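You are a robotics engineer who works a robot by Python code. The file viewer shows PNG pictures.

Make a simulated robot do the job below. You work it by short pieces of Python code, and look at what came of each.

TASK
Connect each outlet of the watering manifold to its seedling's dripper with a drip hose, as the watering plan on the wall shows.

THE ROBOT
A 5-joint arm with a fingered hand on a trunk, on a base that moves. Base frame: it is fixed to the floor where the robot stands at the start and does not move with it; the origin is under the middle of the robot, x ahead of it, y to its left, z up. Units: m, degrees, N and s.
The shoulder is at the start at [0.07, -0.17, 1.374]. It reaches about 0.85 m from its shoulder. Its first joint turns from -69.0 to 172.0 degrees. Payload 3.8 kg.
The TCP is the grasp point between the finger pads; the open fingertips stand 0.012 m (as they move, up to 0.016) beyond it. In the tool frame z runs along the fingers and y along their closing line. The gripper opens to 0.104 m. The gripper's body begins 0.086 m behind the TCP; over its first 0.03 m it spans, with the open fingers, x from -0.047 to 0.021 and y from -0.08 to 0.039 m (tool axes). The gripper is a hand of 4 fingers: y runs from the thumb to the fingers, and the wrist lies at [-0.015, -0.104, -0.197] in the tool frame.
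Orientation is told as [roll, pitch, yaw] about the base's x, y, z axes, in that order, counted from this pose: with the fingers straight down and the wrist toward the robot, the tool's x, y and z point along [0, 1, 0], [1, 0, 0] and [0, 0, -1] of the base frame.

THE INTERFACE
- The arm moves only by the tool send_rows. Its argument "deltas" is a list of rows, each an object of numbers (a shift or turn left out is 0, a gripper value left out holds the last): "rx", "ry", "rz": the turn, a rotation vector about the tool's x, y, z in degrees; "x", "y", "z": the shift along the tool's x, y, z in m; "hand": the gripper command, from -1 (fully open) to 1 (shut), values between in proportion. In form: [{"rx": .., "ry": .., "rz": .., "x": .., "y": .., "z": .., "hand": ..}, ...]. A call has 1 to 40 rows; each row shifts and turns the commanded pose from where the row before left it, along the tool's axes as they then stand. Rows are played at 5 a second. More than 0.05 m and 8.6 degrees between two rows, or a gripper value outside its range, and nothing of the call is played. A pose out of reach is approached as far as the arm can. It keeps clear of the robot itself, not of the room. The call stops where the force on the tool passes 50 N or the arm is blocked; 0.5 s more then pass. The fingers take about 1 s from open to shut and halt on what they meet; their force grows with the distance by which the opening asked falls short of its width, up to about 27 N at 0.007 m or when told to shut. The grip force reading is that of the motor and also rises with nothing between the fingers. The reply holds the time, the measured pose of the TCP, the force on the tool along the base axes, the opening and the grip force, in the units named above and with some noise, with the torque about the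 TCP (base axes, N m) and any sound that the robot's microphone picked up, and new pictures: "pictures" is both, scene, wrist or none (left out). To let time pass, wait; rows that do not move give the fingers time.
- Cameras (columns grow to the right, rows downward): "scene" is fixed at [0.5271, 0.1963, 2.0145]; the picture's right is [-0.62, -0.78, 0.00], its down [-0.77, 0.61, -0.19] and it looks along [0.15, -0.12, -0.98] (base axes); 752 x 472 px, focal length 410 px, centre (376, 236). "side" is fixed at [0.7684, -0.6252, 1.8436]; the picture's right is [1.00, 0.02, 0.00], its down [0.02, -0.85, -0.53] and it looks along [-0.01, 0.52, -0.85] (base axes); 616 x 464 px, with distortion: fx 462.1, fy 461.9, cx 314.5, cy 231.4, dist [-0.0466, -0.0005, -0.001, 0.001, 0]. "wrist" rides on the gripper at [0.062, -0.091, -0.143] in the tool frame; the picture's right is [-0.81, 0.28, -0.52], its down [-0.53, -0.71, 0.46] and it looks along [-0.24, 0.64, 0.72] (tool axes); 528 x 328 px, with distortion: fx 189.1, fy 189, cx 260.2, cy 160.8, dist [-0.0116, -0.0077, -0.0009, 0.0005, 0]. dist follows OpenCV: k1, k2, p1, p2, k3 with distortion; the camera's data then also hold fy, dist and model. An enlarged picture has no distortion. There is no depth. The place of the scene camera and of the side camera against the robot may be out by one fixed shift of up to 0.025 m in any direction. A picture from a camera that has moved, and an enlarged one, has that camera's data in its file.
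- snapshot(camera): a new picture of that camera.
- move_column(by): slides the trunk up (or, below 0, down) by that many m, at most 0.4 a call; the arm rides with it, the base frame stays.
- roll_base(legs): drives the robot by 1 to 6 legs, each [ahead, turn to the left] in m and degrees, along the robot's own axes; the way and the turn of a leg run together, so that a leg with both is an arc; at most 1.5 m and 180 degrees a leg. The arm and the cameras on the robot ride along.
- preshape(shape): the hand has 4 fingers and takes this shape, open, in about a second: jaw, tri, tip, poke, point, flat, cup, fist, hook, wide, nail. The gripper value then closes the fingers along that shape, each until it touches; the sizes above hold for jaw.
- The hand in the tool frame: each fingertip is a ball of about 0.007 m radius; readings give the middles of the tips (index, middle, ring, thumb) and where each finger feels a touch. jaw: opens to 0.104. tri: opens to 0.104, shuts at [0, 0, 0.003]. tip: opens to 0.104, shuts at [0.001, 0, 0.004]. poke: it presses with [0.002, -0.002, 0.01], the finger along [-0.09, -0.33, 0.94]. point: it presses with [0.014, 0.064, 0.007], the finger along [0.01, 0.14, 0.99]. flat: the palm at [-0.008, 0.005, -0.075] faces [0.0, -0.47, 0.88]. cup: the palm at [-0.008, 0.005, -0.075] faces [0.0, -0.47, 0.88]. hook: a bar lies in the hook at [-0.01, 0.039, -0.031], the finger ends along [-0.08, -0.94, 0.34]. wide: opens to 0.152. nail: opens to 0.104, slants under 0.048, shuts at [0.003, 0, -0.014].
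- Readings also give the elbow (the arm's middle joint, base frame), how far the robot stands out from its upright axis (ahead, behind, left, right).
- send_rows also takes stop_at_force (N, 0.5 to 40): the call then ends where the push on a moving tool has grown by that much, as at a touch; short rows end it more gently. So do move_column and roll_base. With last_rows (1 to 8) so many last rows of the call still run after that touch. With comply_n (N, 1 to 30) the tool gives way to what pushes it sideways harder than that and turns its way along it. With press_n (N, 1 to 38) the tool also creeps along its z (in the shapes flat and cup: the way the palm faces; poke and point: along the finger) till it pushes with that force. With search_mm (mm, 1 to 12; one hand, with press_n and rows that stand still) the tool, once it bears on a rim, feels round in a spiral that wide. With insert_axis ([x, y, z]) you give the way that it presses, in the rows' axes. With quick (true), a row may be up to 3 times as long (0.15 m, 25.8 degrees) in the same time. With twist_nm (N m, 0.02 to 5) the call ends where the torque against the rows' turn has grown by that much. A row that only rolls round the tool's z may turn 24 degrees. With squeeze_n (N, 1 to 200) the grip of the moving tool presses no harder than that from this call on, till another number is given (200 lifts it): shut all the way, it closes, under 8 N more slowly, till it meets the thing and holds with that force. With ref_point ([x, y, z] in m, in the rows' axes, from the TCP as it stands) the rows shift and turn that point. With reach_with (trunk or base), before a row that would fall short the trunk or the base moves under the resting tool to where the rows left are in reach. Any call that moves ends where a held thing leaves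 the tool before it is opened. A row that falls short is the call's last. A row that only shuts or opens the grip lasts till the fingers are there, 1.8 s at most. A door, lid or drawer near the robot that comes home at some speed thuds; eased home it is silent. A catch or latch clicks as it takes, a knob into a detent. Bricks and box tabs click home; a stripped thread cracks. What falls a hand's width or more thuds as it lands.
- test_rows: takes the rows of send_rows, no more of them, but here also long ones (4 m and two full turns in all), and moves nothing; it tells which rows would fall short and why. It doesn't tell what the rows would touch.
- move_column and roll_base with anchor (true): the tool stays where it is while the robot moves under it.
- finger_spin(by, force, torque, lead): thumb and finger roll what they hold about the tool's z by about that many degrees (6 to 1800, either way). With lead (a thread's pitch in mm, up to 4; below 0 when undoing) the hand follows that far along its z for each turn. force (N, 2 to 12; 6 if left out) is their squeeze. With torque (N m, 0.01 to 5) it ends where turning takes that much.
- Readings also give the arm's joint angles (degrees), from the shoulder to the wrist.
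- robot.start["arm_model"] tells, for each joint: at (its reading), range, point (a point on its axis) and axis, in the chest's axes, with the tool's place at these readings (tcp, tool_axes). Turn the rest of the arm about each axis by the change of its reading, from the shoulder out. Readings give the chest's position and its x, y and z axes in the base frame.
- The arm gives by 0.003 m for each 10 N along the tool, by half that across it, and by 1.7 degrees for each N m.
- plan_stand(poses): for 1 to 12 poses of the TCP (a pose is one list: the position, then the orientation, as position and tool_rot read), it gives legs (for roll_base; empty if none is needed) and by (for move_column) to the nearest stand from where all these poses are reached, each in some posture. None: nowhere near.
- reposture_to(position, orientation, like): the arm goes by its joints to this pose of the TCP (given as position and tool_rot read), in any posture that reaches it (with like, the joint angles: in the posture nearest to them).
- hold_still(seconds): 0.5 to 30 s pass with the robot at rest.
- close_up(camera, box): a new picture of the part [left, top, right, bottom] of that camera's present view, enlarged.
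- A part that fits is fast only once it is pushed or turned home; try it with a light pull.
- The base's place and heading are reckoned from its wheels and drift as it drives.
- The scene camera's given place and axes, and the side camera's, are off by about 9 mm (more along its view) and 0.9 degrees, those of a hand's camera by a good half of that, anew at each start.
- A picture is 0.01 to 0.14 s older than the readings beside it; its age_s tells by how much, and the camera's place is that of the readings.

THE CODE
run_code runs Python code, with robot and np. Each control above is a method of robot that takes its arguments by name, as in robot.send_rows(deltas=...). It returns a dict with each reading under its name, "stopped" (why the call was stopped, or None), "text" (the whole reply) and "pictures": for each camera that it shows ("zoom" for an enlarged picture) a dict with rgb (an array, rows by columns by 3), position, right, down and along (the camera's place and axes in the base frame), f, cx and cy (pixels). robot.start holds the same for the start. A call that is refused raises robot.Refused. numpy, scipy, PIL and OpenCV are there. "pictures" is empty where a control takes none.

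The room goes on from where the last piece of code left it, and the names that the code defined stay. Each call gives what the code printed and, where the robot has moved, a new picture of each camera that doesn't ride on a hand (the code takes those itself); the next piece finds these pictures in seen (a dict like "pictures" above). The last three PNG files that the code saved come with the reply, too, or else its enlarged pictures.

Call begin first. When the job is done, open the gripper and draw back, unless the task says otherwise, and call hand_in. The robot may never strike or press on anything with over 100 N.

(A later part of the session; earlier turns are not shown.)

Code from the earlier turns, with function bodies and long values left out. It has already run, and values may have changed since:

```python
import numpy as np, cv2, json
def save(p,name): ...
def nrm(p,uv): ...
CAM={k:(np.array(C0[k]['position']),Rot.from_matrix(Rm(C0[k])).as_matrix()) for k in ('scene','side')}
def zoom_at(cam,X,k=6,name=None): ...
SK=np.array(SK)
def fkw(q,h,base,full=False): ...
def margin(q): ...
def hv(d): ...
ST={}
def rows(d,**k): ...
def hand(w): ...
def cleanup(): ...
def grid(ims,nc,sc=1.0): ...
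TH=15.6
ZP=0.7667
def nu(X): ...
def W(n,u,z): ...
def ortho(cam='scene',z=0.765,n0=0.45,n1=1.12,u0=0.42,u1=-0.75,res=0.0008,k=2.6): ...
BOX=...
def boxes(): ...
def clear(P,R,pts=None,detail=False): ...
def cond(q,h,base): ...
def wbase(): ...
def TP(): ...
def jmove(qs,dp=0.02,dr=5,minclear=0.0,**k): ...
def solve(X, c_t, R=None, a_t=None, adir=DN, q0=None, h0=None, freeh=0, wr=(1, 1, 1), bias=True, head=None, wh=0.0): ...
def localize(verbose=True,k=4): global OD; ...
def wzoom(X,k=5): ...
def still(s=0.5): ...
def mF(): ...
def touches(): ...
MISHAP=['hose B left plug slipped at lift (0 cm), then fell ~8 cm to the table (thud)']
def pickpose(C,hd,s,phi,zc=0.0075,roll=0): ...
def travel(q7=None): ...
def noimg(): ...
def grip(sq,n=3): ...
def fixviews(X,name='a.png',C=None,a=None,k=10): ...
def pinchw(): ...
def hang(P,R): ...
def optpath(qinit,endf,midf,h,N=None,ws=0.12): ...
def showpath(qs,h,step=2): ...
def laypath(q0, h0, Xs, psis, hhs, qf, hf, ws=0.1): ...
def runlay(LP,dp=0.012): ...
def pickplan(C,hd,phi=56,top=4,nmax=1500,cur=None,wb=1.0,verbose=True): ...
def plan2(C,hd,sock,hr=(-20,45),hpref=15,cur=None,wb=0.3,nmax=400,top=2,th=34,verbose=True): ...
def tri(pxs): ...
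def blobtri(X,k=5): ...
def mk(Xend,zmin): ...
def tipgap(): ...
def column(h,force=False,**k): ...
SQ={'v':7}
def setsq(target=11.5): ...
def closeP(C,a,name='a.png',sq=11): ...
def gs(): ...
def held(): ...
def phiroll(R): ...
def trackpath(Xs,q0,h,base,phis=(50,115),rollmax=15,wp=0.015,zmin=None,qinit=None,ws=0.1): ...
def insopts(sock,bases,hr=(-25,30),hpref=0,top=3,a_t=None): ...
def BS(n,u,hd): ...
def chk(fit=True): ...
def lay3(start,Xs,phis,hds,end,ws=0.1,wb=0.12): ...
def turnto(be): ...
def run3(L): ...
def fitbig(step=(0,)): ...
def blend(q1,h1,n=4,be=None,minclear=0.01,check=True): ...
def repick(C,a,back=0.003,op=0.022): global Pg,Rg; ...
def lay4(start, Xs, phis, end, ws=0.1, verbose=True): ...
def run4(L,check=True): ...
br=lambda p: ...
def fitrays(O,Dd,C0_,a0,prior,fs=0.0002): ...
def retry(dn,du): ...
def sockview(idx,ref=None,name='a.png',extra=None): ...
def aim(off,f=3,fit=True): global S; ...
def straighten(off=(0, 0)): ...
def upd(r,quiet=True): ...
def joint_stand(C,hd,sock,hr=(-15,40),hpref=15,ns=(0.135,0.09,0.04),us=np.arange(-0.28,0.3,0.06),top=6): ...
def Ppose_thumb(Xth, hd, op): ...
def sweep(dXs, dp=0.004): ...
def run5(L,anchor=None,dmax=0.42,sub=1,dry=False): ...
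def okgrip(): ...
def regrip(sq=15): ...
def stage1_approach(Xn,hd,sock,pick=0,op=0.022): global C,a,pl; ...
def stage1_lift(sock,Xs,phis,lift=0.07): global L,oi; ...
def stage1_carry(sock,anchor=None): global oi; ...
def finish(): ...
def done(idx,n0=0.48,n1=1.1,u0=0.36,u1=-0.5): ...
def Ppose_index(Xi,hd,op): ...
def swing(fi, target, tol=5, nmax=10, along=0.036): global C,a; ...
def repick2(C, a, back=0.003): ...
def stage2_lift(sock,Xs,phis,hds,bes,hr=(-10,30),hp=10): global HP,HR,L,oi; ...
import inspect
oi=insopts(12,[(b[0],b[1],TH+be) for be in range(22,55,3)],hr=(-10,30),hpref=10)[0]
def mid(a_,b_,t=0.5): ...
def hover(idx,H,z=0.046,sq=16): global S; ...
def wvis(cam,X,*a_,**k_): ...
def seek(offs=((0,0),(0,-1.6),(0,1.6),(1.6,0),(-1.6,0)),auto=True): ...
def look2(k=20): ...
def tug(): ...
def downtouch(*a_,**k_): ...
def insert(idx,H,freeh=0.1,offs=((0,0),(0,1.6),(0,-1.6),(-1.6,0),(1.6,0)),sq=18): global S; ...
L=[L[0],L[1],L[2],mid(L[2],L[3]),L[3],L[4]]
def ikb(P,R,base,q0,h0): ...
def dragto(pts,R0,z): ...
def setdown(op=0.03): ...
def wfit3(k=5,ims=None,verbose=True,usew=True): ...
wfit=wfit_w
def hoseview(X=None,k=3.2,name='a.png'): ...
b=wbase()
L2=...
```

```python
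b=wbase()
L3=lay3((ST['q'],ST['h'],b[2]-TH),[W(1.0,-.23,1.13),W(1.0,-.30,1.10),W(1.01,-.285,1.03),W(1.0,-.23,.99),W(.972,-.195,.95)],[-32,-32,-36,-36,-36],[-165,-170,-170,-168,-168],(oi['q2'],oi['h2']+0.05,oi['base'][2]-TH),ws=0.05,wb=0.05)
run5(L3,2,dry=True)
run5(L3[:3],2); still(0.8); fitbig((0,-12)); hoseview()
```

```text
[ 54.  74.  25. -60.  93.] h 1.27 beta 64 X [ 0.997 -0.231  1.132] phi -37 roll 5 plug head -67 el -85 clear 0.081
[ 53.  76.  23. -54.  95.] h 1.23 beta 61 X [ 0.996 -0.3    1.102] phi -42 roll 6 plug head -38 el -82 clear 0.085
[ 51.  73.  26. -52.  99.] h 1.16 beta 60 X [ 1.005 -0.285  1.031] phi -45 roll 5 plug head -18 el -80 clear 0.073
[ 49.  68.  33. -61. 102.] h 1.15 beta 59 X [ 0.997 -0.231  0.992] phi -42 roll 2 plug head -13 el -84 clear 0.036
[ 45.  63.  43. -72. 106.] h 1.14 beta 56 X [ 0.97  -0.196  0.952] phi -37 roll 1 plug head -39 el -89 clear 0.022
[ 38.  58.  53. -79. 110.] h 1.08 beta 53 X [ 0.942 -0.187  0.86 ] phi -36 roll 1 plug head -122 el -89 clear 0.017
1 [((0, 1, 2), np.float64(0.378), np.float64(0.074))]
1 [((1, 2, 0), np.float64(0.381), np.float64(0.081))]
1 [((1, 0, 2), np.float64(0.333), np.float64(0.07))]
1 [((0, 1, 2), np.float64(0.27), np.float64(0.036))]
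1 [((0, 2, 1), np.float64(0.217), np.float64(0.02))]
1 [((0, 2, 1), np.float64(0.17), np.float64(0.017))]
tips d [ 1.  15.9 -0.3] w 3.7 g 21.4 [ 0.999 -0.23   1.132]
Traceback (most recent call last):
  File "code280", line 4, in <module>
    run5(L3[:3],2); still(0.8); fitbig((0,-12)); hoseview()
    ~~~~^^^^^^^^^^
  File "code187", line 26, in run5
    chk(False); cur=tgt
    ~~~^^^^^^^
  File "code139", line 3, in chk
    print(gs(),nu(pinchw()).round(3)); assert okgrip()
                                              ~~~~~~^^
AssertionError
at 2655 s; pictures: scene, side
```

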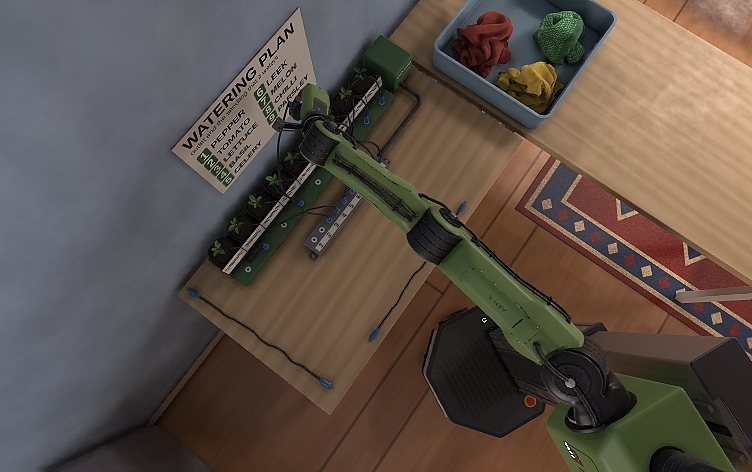

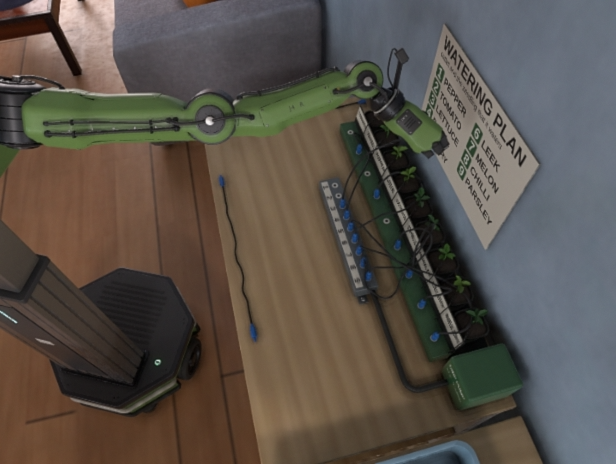

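```python
touches(); print(gs(),mF(),SQ)
X=pinchw(); fixviews(X,'a.png',k=14)
cam,p=wzoom(X,6); save(np.clip(cv2.resize(p['rgb'],None,fx=2,fy=2)*1.4,0,255).astype(np.uint8),'b.png'); cleanup()
```

```text
touch [([2.0, 5.5, 3.9], 'z 371.7'), None, None, ([3.0, -5.2, 4.1], 'z 371.2')]
tips d [ 1.  15.9 -0.3] w 3.7 g 21.4 [-0.6 -0.5 -0.5] {'v': 23.27906976744186}
at 2656 s; pictures: a.png, b.png
```

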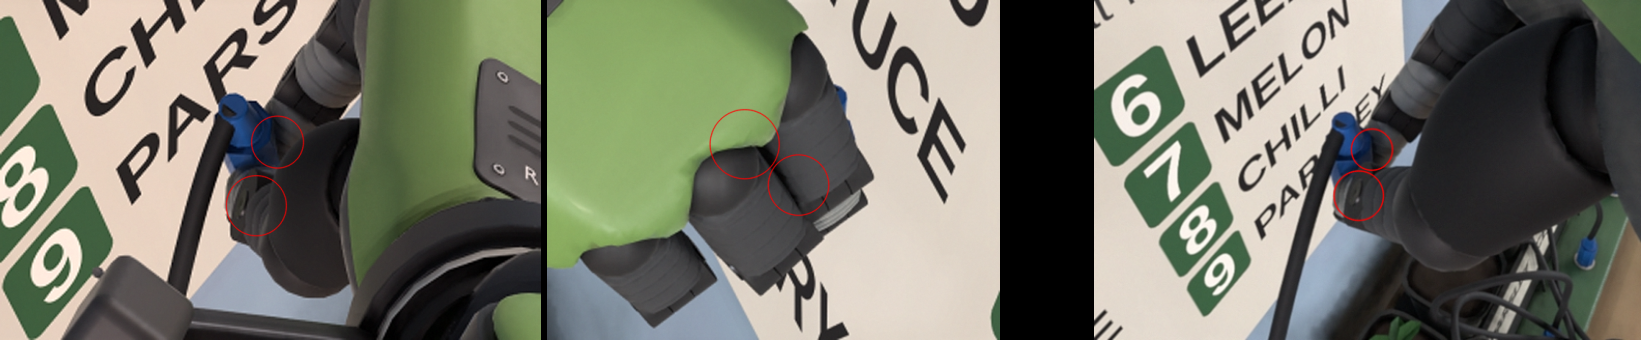

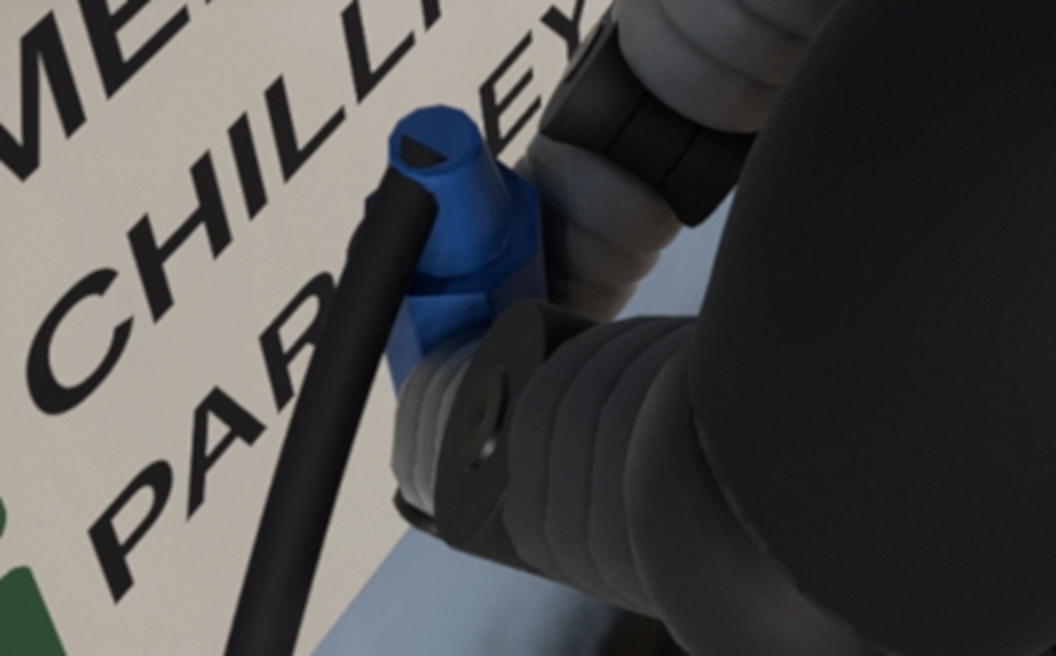

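```python
b=wbase()
Pd,Rd=pickpose(W(0.70,0.02,ZP),TH-100,-1,56); qd,hd_,e=ikb(Pd,Rd,b,np.array([5,62,58,-86,32.]),1.12); print(qd.round(),hd_,e,b[2]-TH)
L4=lay4((ST['q'],ST['h']),[W(.88,-.17,1.10),W(.76,-.10,1.02),W(.71,-.02,.90)],[-15,12,38],(qd,hd_+0.05))
noimg()
```

```text
[  17.   46.   87. -114.   34.] 1.1178851016411082 21.897215521336594 64.15829633552356
[ 41.  65.  35. -91.  76.] h 1.36 X [ 0.883 -0.17   1.102] phi 4 roll 7 plug head -146 el -49 clear 0.171 cam [ 0.9  -0.04  1.24]
[  26.   51.   49. -106.   59.] h 1.40 X [ 0.766 -0.099  1.02 ] phi 34 roll -1 plug head -133 el -20 clear 0.195 cam [0.79 0.06 1.11]
[  17.   44.   69. -106.   46.] h 1.32 X [ 0.714 -0.019  0.901] phi 37 roll -9 plug head -110 el -17 clear 0.116 cam [0.68 0.14 1.  ]
[  17.   46.   87. -114.   34.] h 1.17 X [0.701 0.021 0.82 ] phi 37 roll -9 plug head -95 el -16 clear 0.056 cam [0.63 0.16 0.92]
at 2656 s; pictures: z.png
```

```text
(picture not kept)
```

```python
SQ['v']=12; grip(12,1); print(gs())
jmove([L4[0][0]],dp=0.025,dr=7,minclear=0.03); print(gs(),nu(pinchw()).round(3))
upd(robot.move_column(by=0.06)); 
jmove([L4[1][0]],dp=0.025,dr=7,minclear=0.03); print(gs(),nu(pinchw()).round(3),ST['h'])
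X=pinchw(); fixviews(X,'a.png',k=10); cleanup()
```

```text
tips d [ 2.2 16.1  0.6] w 3.0 g 12.9
t 2658.2 P [0.9545 0.0195 1.0494] rot [12.1, -6.9, -55.0] q [ 45.4  68.3  31.7 -79.5  83.2] h 1.2708 base [ 0.0564 -0.0765 77.3618] F [-1.  -0.5 -0.3] w 0.0 g 8.7 stop stopped in row 7: the held thing left the tool; the commanded pose is now the measured one {"joints allow a turn about the tool's z of": [0.0, 0.0], 'stopped in row 7': 'the held thing left the tool; the commanded pose is now the measured one'}
tips d [ 0.1 13.4  1.9] w 0.0 g 8.7 [ 0.935 -0.19   1.047]
tips d [5.3 7.8 0.3] w 0.0 g 12.2 [ 0.766 -0.102  0.941] 1.3299
at 2662 s; pictures: scene, side, a.png
```

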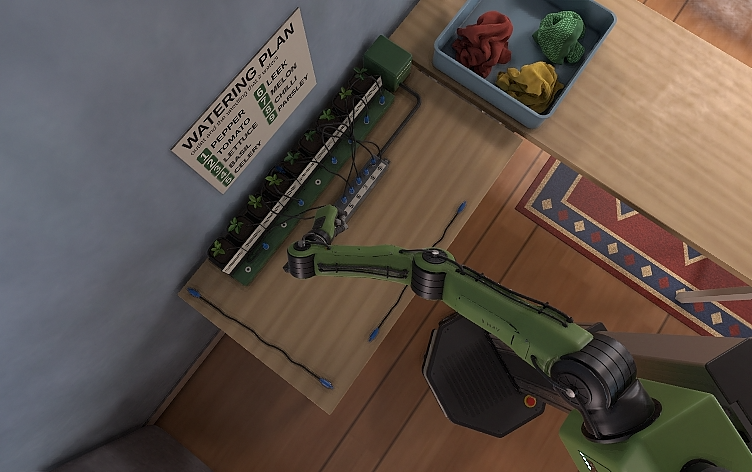

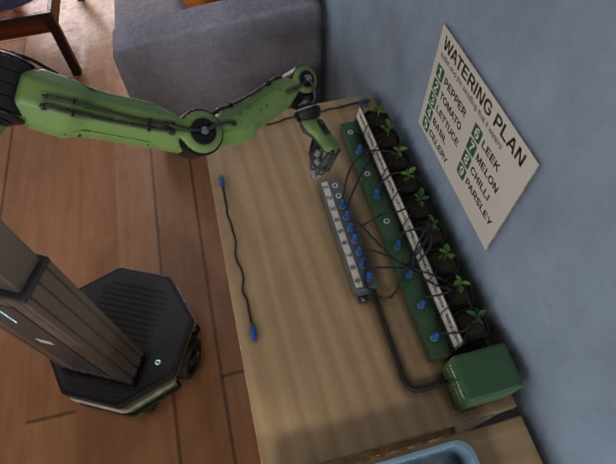

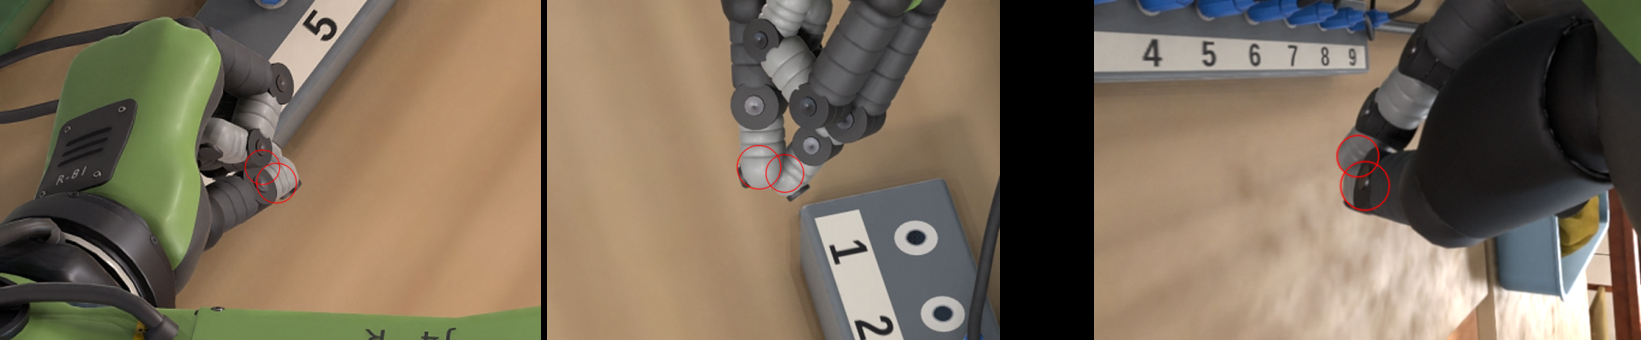

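```python
MISHAP.append('hose H free plug crept out of the pinch above the dripper bar and fell ~25 cm on its hose, toward the pots')
rows([{'hand':hand(0.022)},{}],squeeze_n=200); column(1.45); travel(); still(1)
save(ortho(n0=0.75,n1=1.15,u0=0.26,u1=-0.45,res=0.00045,k=5),'a.png')
X=W(1.0,-0.12,0.82)
save(grid([np.clip(zoom_at('scene',X,4.5)['rgb']*1.8,0,255).astype(np.uint8),np.clip(zoom_at('side',X,4.5)['rgb']*1.8,0,255).astype(np.uint8)],2),'b.png'); cleanup()
```

```text
at 2672 s; pictures: scene, side, a.png, b.png
```

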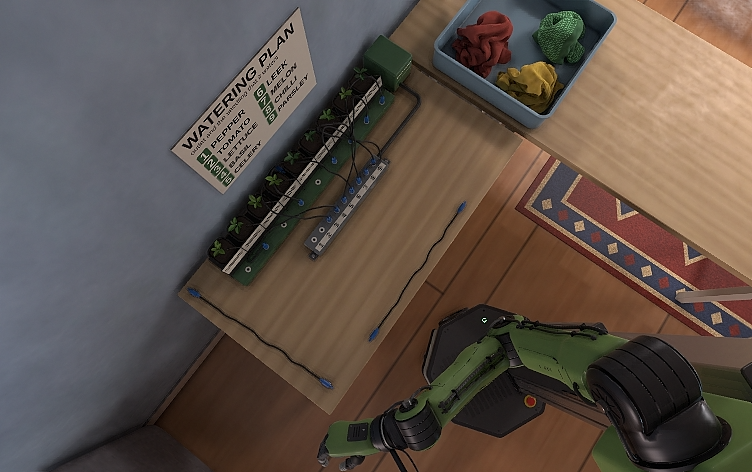

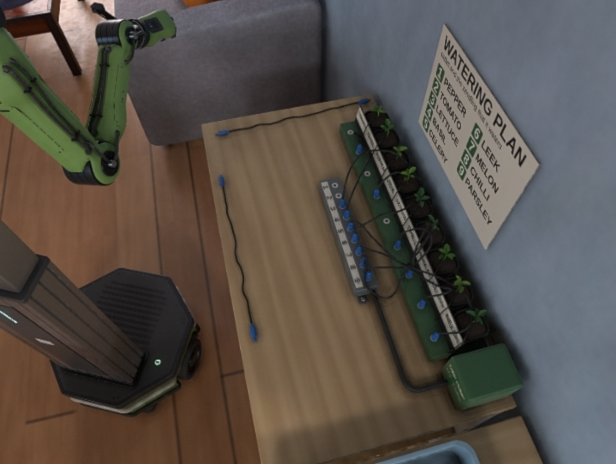

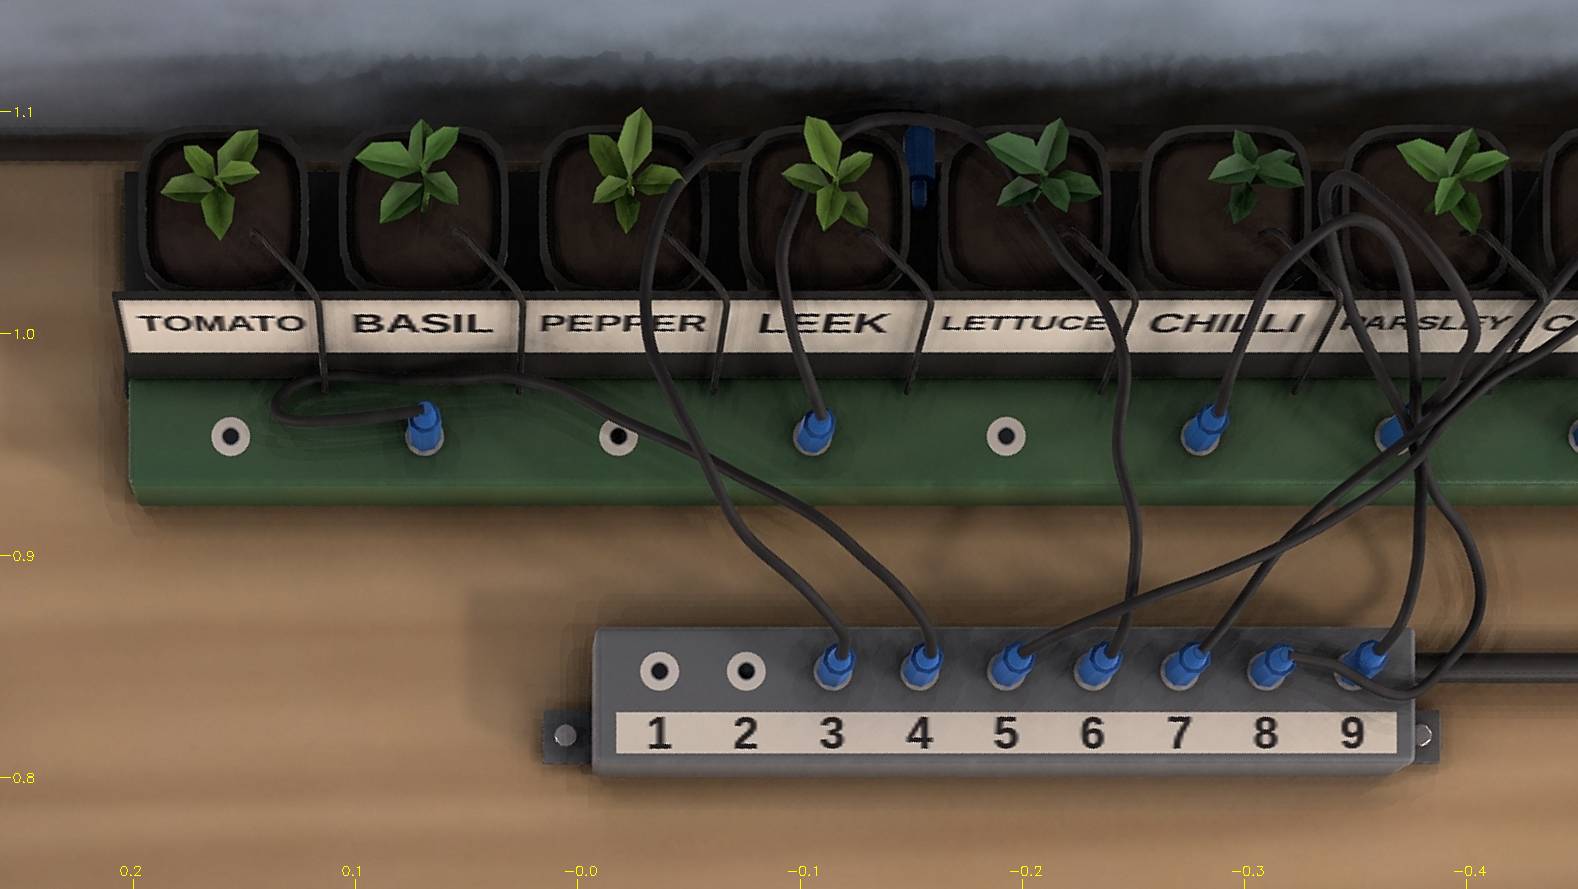

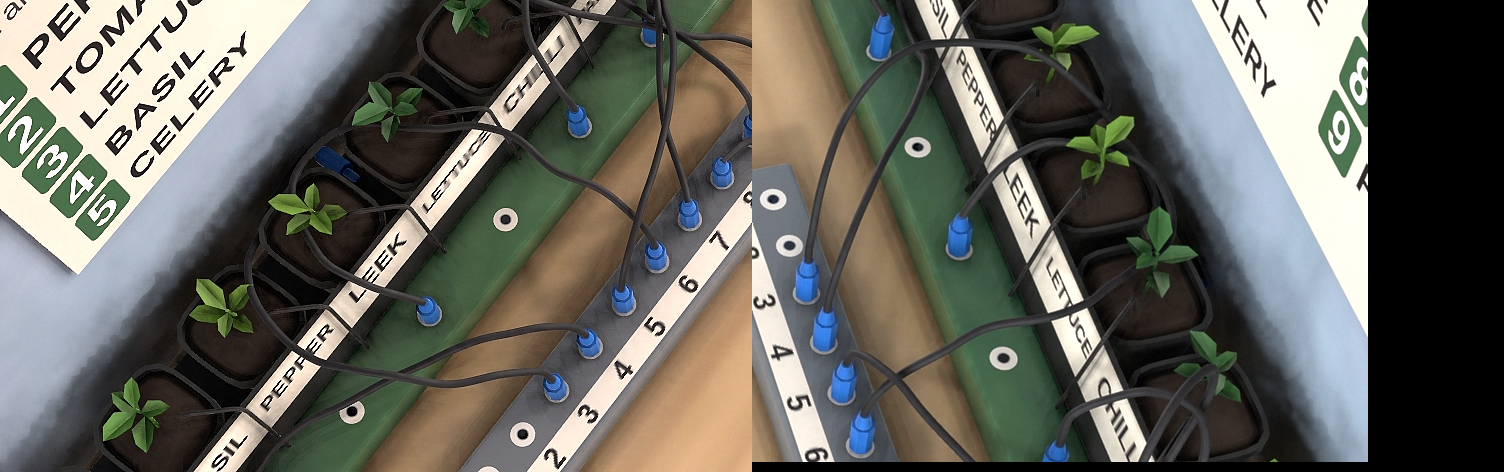

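```python
X=W(1.0,-0.12,0.82); p1=zoom_at('scene',X,4.5); p2=zoom_at('side',X,4.5)
from scipy.interpolate import splprep,splev
def curve3(p1,c1,p2,c2,n=14):
    def dense(c,N): t,_=splprep(np.array(c,float).T,s=0,k=min(3,len(c)-1)); return np.array(splev(np.linspace(0,1,N),t)).T
    A=dense(c1,n); B=dense(c2,400); o1,R1=CAM['scene']; o2,R2=CAM['side']
    d1=np.c_[nrm(p1,A),np.ones(len(A))]@R1; d2=np.c_[nrm(p2,B),np.ones(len(B))]@R2; d1/=np.linalg.norm(d1,axis=1)[:,None]; d2/=np.linalg.norm(d2,axis=1)[:,None]; out=[]
    for i,d in enumerate(d1):
        nn=np.cross(d,d2); dist=np.abs(nn@(o2-o1))/np.linalg.norm(nn,axis=1); j=np.argmin(dist+0.004*np.abs(np.linspace(0,1,400)-i/(n-1)))
        t=np.linalg.lstsq(np.c_[d,-d2[j]],o2-o1,rcond=None)[0]; Xp=o1+d*t[0]; out.append(Xp); print(i,j,nu(Xp).round(3),'miss %.1f'%(dist[j]*1000))
    return np.array(out)
HH=curve3(p1,[(553,373),(500,382),(440,385),(380,378),(330,365),(290,342),(262,310),(248,275),(255,245),(272,220)],p2,[(x-752,y) for x,y in [(805,262),(812,200),(830,135),(860,85),(900,55),(950,43),(1000,45),(1045,57),(1080,80),(1103,108)]])
print('G'); GG=curve3(p1,[(585,328),(545,325),(500,333),(450,351),(400,375),(350,398),(300,425),(280,442)],p2,[(x-752,y) for x,y in [(826,312),(835,255),(860,190),(890,140),(915,100),(930,65),(930,55)]],n=10)
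print(BOX); 
save(np.clip(zoom_at('scene',W(1.07,-0.12,0.79),12)['rgb']*3.0,0,255).astype(np.uint8),'a.png'); cleanup()
```

```text
0 15 [ 0.838 -0.111  0.848] miss 0.1
1 58 [ 0.846 -0.093  0.872] miss 0.2
2 95 [ 0.857 -0.077  0.888] miss 0.2
3 127 [ 0.869 -0.063  0.9  ] miss 0.1
4 156 [ 0.883 -0.051  0.908] miss 0.2
5 182 [ 0.899 -0.041  0.911] miss 0.3
6 206 [ 0.917 -0.032  0.91 ] miss 0.1
7 231 [ 0.938 -0.025  0.905] miss 0.2
8 259 [ 0.96  -0.022  0.898] miss 0.0
9 289 [ 0.983 -0.024  0.892] miss 0.1
10 322 [ 1.006 -0.03   0.884] miss 0.0
11 362 [ 1.031 -0.042  0.87 ] miss 0.1
12 399 [ 1.046 -0.062  0.858] miss 1.5
13 399 [ 1.038 -0.08   0.883] miss 4.8
G
0 22 [ 0.841 -0.148  0.845] miss 0.1
1 116 [ 0.852 -0.13   0.881] miss 0.1
2 173 [ 0.867 -0.112  0.889] miss 0.1
3 215 [ 0.882 -0.094  0.886] miss 0.0
4 248 [ 0.896 -0.075  0.877] miss 0.1
5 276 [ 0.91  -0.055  0.866] miss 0.1
6 304 [ 0.924 -0.035  0.854] miss 0.0
7 332 [ 0.939 -0.015  0.843] miss 0.2
8 357 [0.953 0.007 0.83 ] miss 0.2
9 372 [0.965 0.029 0.811] miss 0.1
[[ 0.497  1.08  -0.713  0.34   0.     0.76 ]
 [-0.5    1.08  -1.5   -0.72   0.     0.77 ]
 [ 0.42   0.92  -1.25  -0.78   0.     0.89 ]
 [ 0.799  0.86  -0.365 -0.005  0.     0.796]
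 [ 0.918  0.97  -0.575  0.197  0.     0.796]
 [ 0.968  1.09  -0.575  0.197  0.     0.873]
 [ 1.     1.09  -0.575  0.197  0.     0.96 ]
 [ 0.935  1.08  -0.71  -0.585  0.     0.9  ]
 [ 1.088  1.5   -2.     2.     0.     3.   ]]
at 2672 s; pictures: a.png
```

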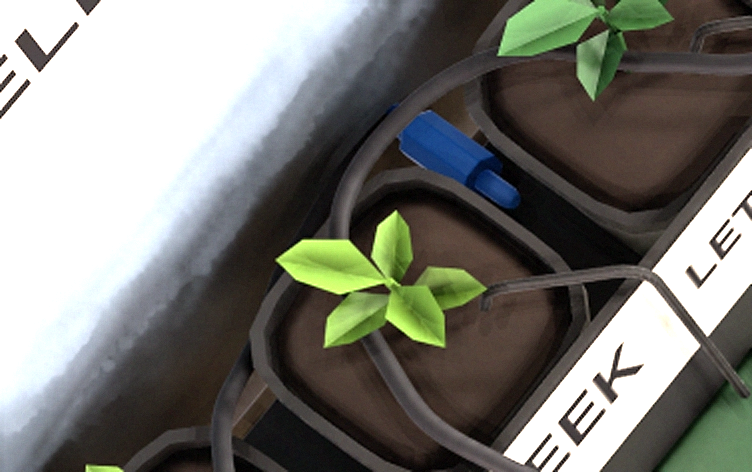

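```python
def tiltR(H,t):
    t=np.radians(t); h=hv(TH+H); up=np.array([0,0,1.]); z=-up*np.cos(t)+h*np.sin(t); x=h*np.cos(t)+up*np.sin(t); return np.c_[x,np.cross(z,x),z]
b=wbase(); Xh=HH[6]; res_=[]
for t in (5,15,25):
    for H in (15,22,30):
        Rr=tiltR(H,t); Pr=Xh-Rr@np.array([0.002,0,-0.011])
        for be in range(50,90,5):
            q,h,e=ikb(Pr,Rr,(b[0],b[1],TH+be),np.array([35,60,50,-85,95.]),1.2)
            if e<1 and margin(q)>8:
                P1,R1,pts,_=fkw(q,h,(b[0],b[1],TH+be),True); res_.append((t,H,be,q,h,clear(P1,R1,pts),cond(q,h,(b[0],b[1],TH+be))))
for r in res_[::2]: print(r[:3],r[3].round(),'h %.2f clear %.3f cond %.2f'%r[4:])
noimg()
```

```text
(5, 30, 75) [ 52.  68.  23. -81.  78.] h 1.14 clear 0.046 cond 0.19
(5, 30, 85) [ 56.  81.  12. -78.  73.] h 1.10 clear 0.046 cond 0.17
(15, 15, 80) [ 49.  70.  10. -72. 100.] h 1.19 clear 0.051 cond 0.19
(15, 22, 75) [ 47.  63.  11. -65.  98.] h 1.24 clear 0.049 cond 0.15
(15, 30, 70) [ 45.  57.  15. -59.  93.] h 1.28 clear 0.047 cond 0.12
(25, 15, 75) [ 38.  59.  12. -59. 117.] h 1.29 clear 0.051 cond 0.15
(25, 22, 70) [ 35.  55.  20. -57. 113.] h 1.31 clear 0.049 cond 0.14
(25, 30, 65) [ 34.  51.  27. -55. 106.] h 1.31 clear 0.047 cond 0.14
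at 2672 s; pictures: z.png
```

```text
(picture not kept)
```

```python
Rr=tiltR(22,15); Pr=Xh-Rr@np.array([0.002,0,-0.011])
turnto(73); b=wbase(); q,h,e=ikb(Pr,Rr,b,np.array([47,63,11,-65,98.]),1.24); print(q.round(),h,e)
rows([{'hand':hand(0.03)},{}],squeeze_n=200); column(1.46)
jmove([q],dp=0.03,dr=7,minclear=0.04); column(h+0.07); still(); localize()
q,h,P,R=solve(Pr,np.zeros(3),R=Rr,q0=q,h0=h,freeh=0.05); jmove([q],dp=0.008,dr=3); still()
upd(robot.move_column(by=float(Pr[2]-TP()[0][2]),stop_at_force=2)); still(); print((nu(TP()[0]-Pr)*1000).round(1),mF()); touches()
fixviews(Xh,'a.png',k=8); cleanup()
```

```text
[ 45.  61.  16. -68.  99.] 1.241569757553316 9.784335555008227e-05
loc 2 of 2 shift [ 0.0026 -0.0031  0.1811] rms 0.15 pose fix [ 0.001  -0.0013 -0.0309] [-0.0036  0.0003 -0.0011] OD [-0.0002  0.0056  2.572 ]
[0.3 1.4 0.1] [-0.05 -0.02  0.03]
at 2691 s; pictures: scene, side, a.png
```

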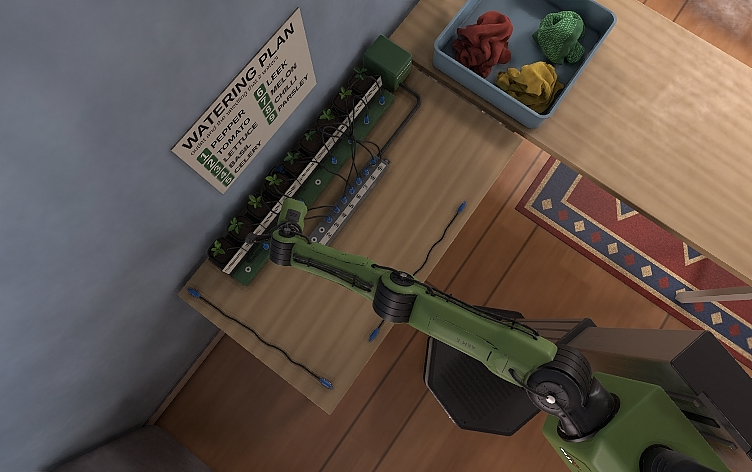

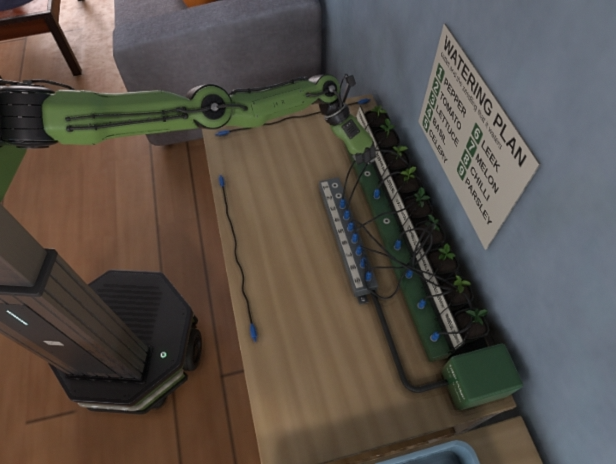

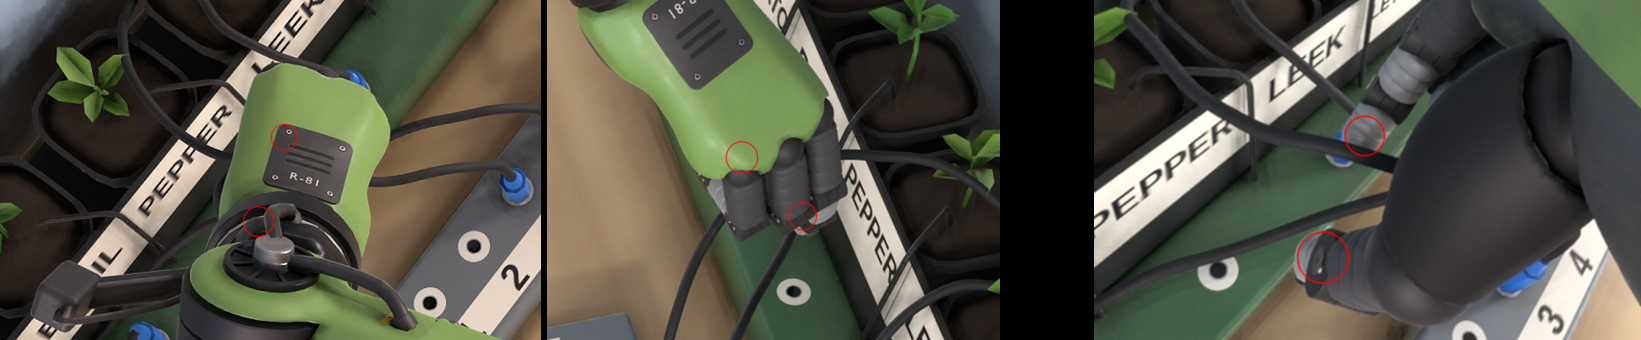

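```python
rows([{'hand':hand(0.012)},{'hand':hand(0.0)},{},{}],squeeze_n=4); still(); touches(); print(gs())
r=upd(robot.move_column(by=0.06,stop_at_force=3)); still(); print(r['stopped'],nu(mF()).round(1),gs()); touches()
fixviews(pinchw(),'a.png',k=5); cleanup()
```

```text
tips d [0.2 9.8 2.6] w 0.0 g 3.4
t 2697.2 P [0.9019 0.1713 0.9346] rot [14.7, 0.0, -54.7] q [ 45.3  60.6  16.7 -68.6  98.3] h 1.2783 base [ 0.0568 -0.0768 86.0148] F [-0.7 -1.7 -1.8] w 0.0 g 3.7 stop the force on the tool changed by as much as was asked; the commanded pose is now the measured one {}
the force on the tool changed by as much as was asked; the commanded pose is now the measured one [-1.  -1.2 -1. ] tips d [1.  9.  2.3] w 0.0 g 4.1
at 2698 s; pictures: scene, side, a.png
```

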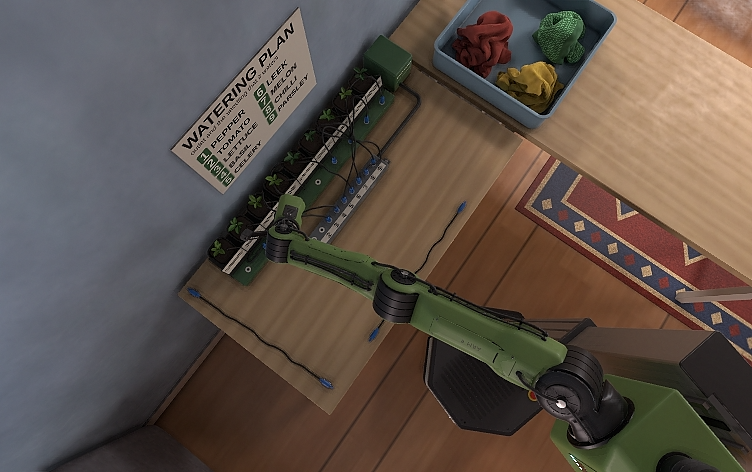

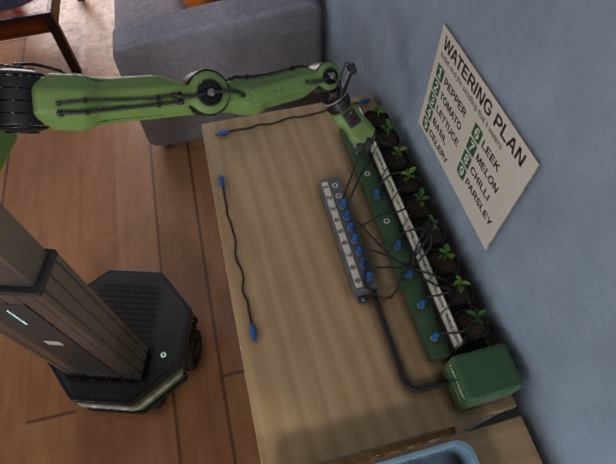

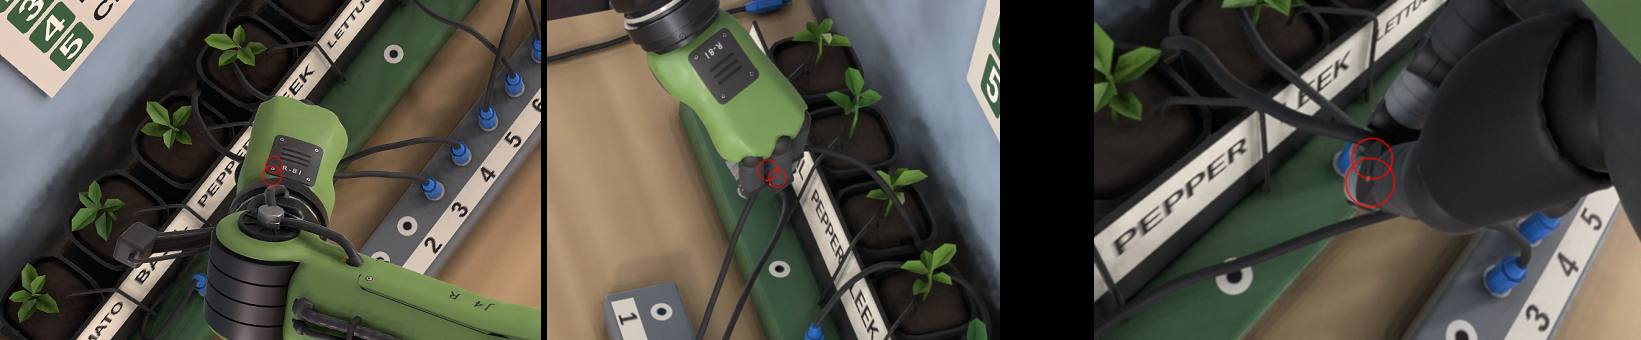

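```python
upd(robot.move_column(by=-0.012)); still(); print(nu(mF()).round(1),hand(0.0),hand(0.0033))
rows([{'hand':hand(0.0033)},{},{}],squeeze_n=200); still(); touches(); print(gs())
for i in range(3):
    r=robot.move_column(by=0.025,stop_at_force=2.5); st=r['stopped']; r['stopped']=None; upd(r); still(); print(bool(st),nu(mF()).round(1),gs(),nu(pinchw()).round(3))
    if st: break
fixviews(pinchw(),'a.png',k=5); cleanup()
```

```text
[-0.1 -0.1  0.1] 1.0 0.9365384615384615
tips d [ 1.  19.5  1.3] w 3.1 g 0.0
False [-0.6 -0.5 -1. ] tips d [ 1.1 18.   1.9] w 3.8 g 0.1 [ 0.919 -0.033  0.947]
False [-0.1 -0.1  0.2] tips d [ 1.8 19.2  1.2] w 3.7 g 0.1 [ 0.919 -0.033  0.971]
False [ 0.3  0.1 -0.3] tips d [ 1.8 19.2  1.2] w 3.7 g 0.1 [ 0.919 -0.031  0.996]
at 2710 s; pictures: scene, side, a.png
```

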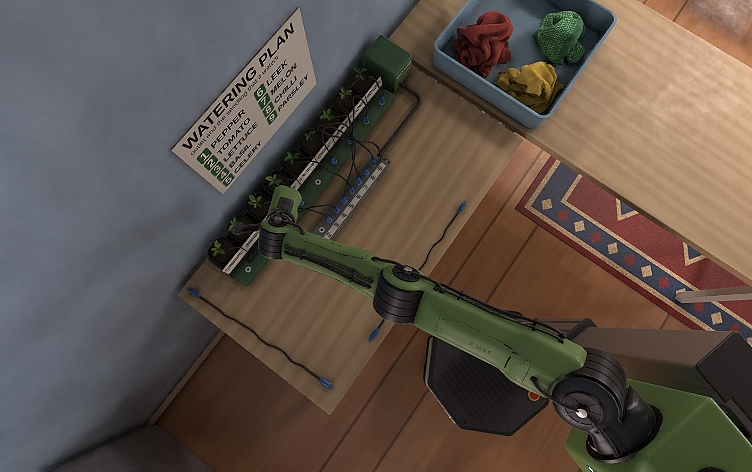

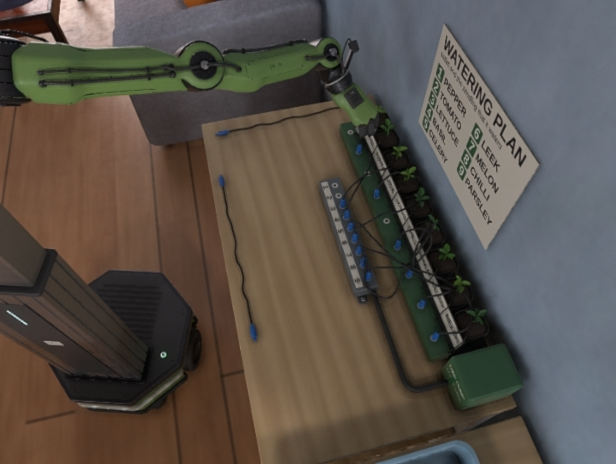

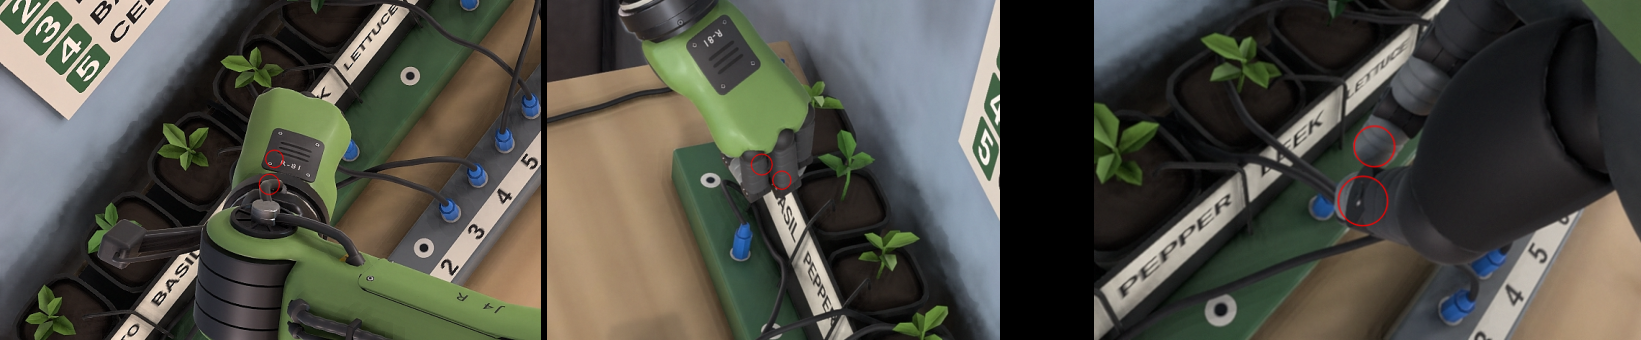

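```python
column(1.46); q=ST['q'].copy(); qhook=q.copy(); q[0]-=45; jmove([q],dp=0.03,dr=7,minclear=0.04); still(0.5)
X=W(0.98,-0.09,0.83); p1=zoom_at('scene',X,5.5); p2=zoom_at('side',X,5.5)
save(grid([np.clip(p1['rgb']*1.9,0,255).astype(np.uint8),np.clip(p2['rgb']*1.9,0,255).astype(np.uint8)],2),'a.png')
save(np.clip(zoom_at('scene',W(1.06,-0.11,0.84),11)['rgb']*3.0,0,255).astype(np.uint8),'b.png'); cleanup()
```

```text
at 2715 s; pictures: scene, side, a.png, b.png
```

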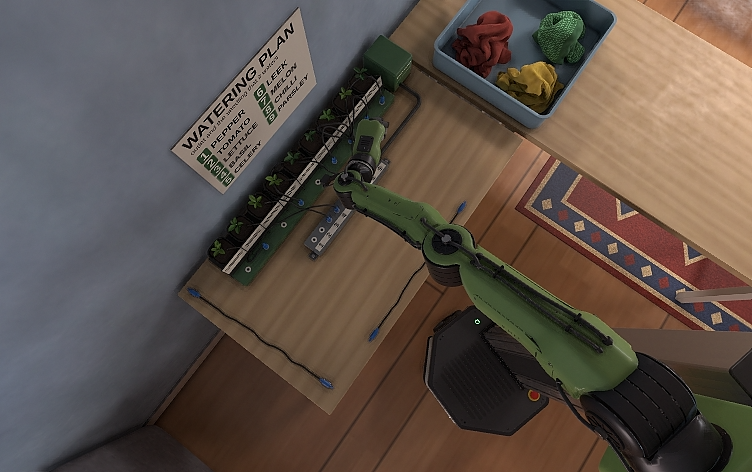

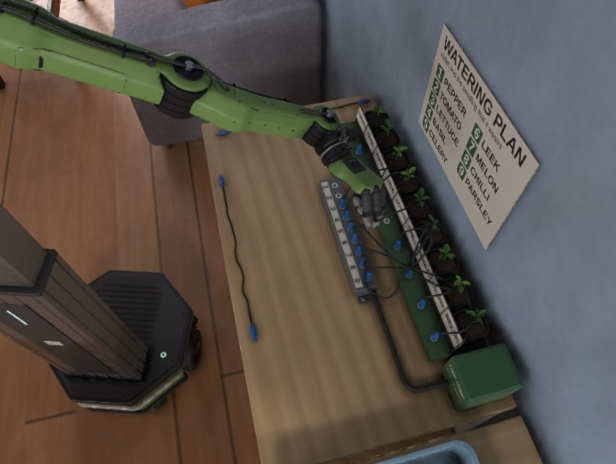

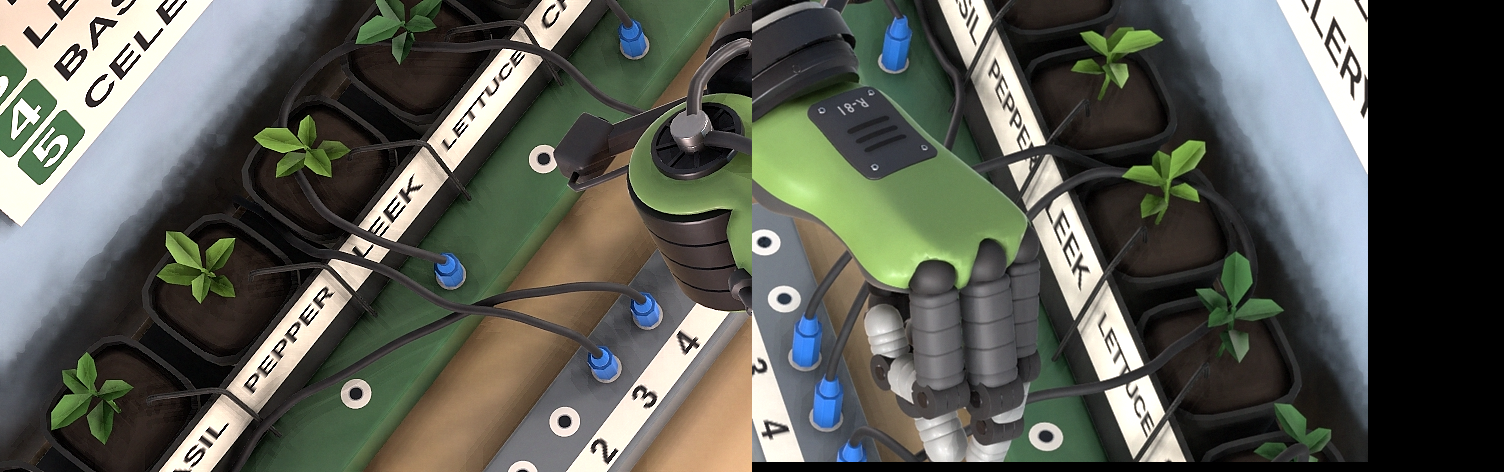

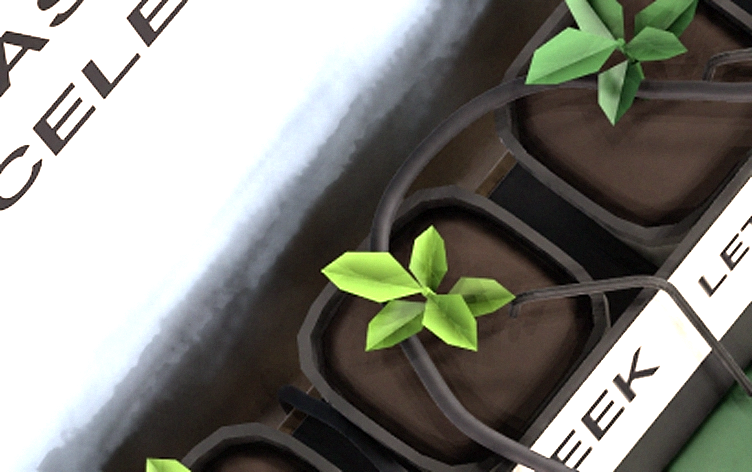

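```python
MISHAP.append('on the first try to lift hose H back it slipped, and its plug slid over the back edge of the table and hung there')
travel(); still(0.5)
X=W(0.96,-0.08,0.84); p1=zoom_at('scene',X,7); p2=zoom_at('side',X,7)
def gl(im):
    im=np.ascontiguousarray(np.clip(im*1.9,0,255).astype(np.uint8))
    for x in range(0,im.shape[1],100): cv2.line(im,(x,0),(x,8),(255,255,0),1); cv2.putText(im,str(x),(x+2,18),0,0.4,(255,255,0),1)
    for y in range(0,im.shape[0],100): cv2.line(im,(0,y),(8,y),(255,255,0),1); cv2.putText(im,str(y),(10,y+4),0,0.4,(255,255,0),1)
    return im
save(grid([gl(p1['rgb']),gl(p2['rgb'])],2),'a.png'); cleanup()
```

```text
at 2725 s; pictures: scene, side, a.png
```

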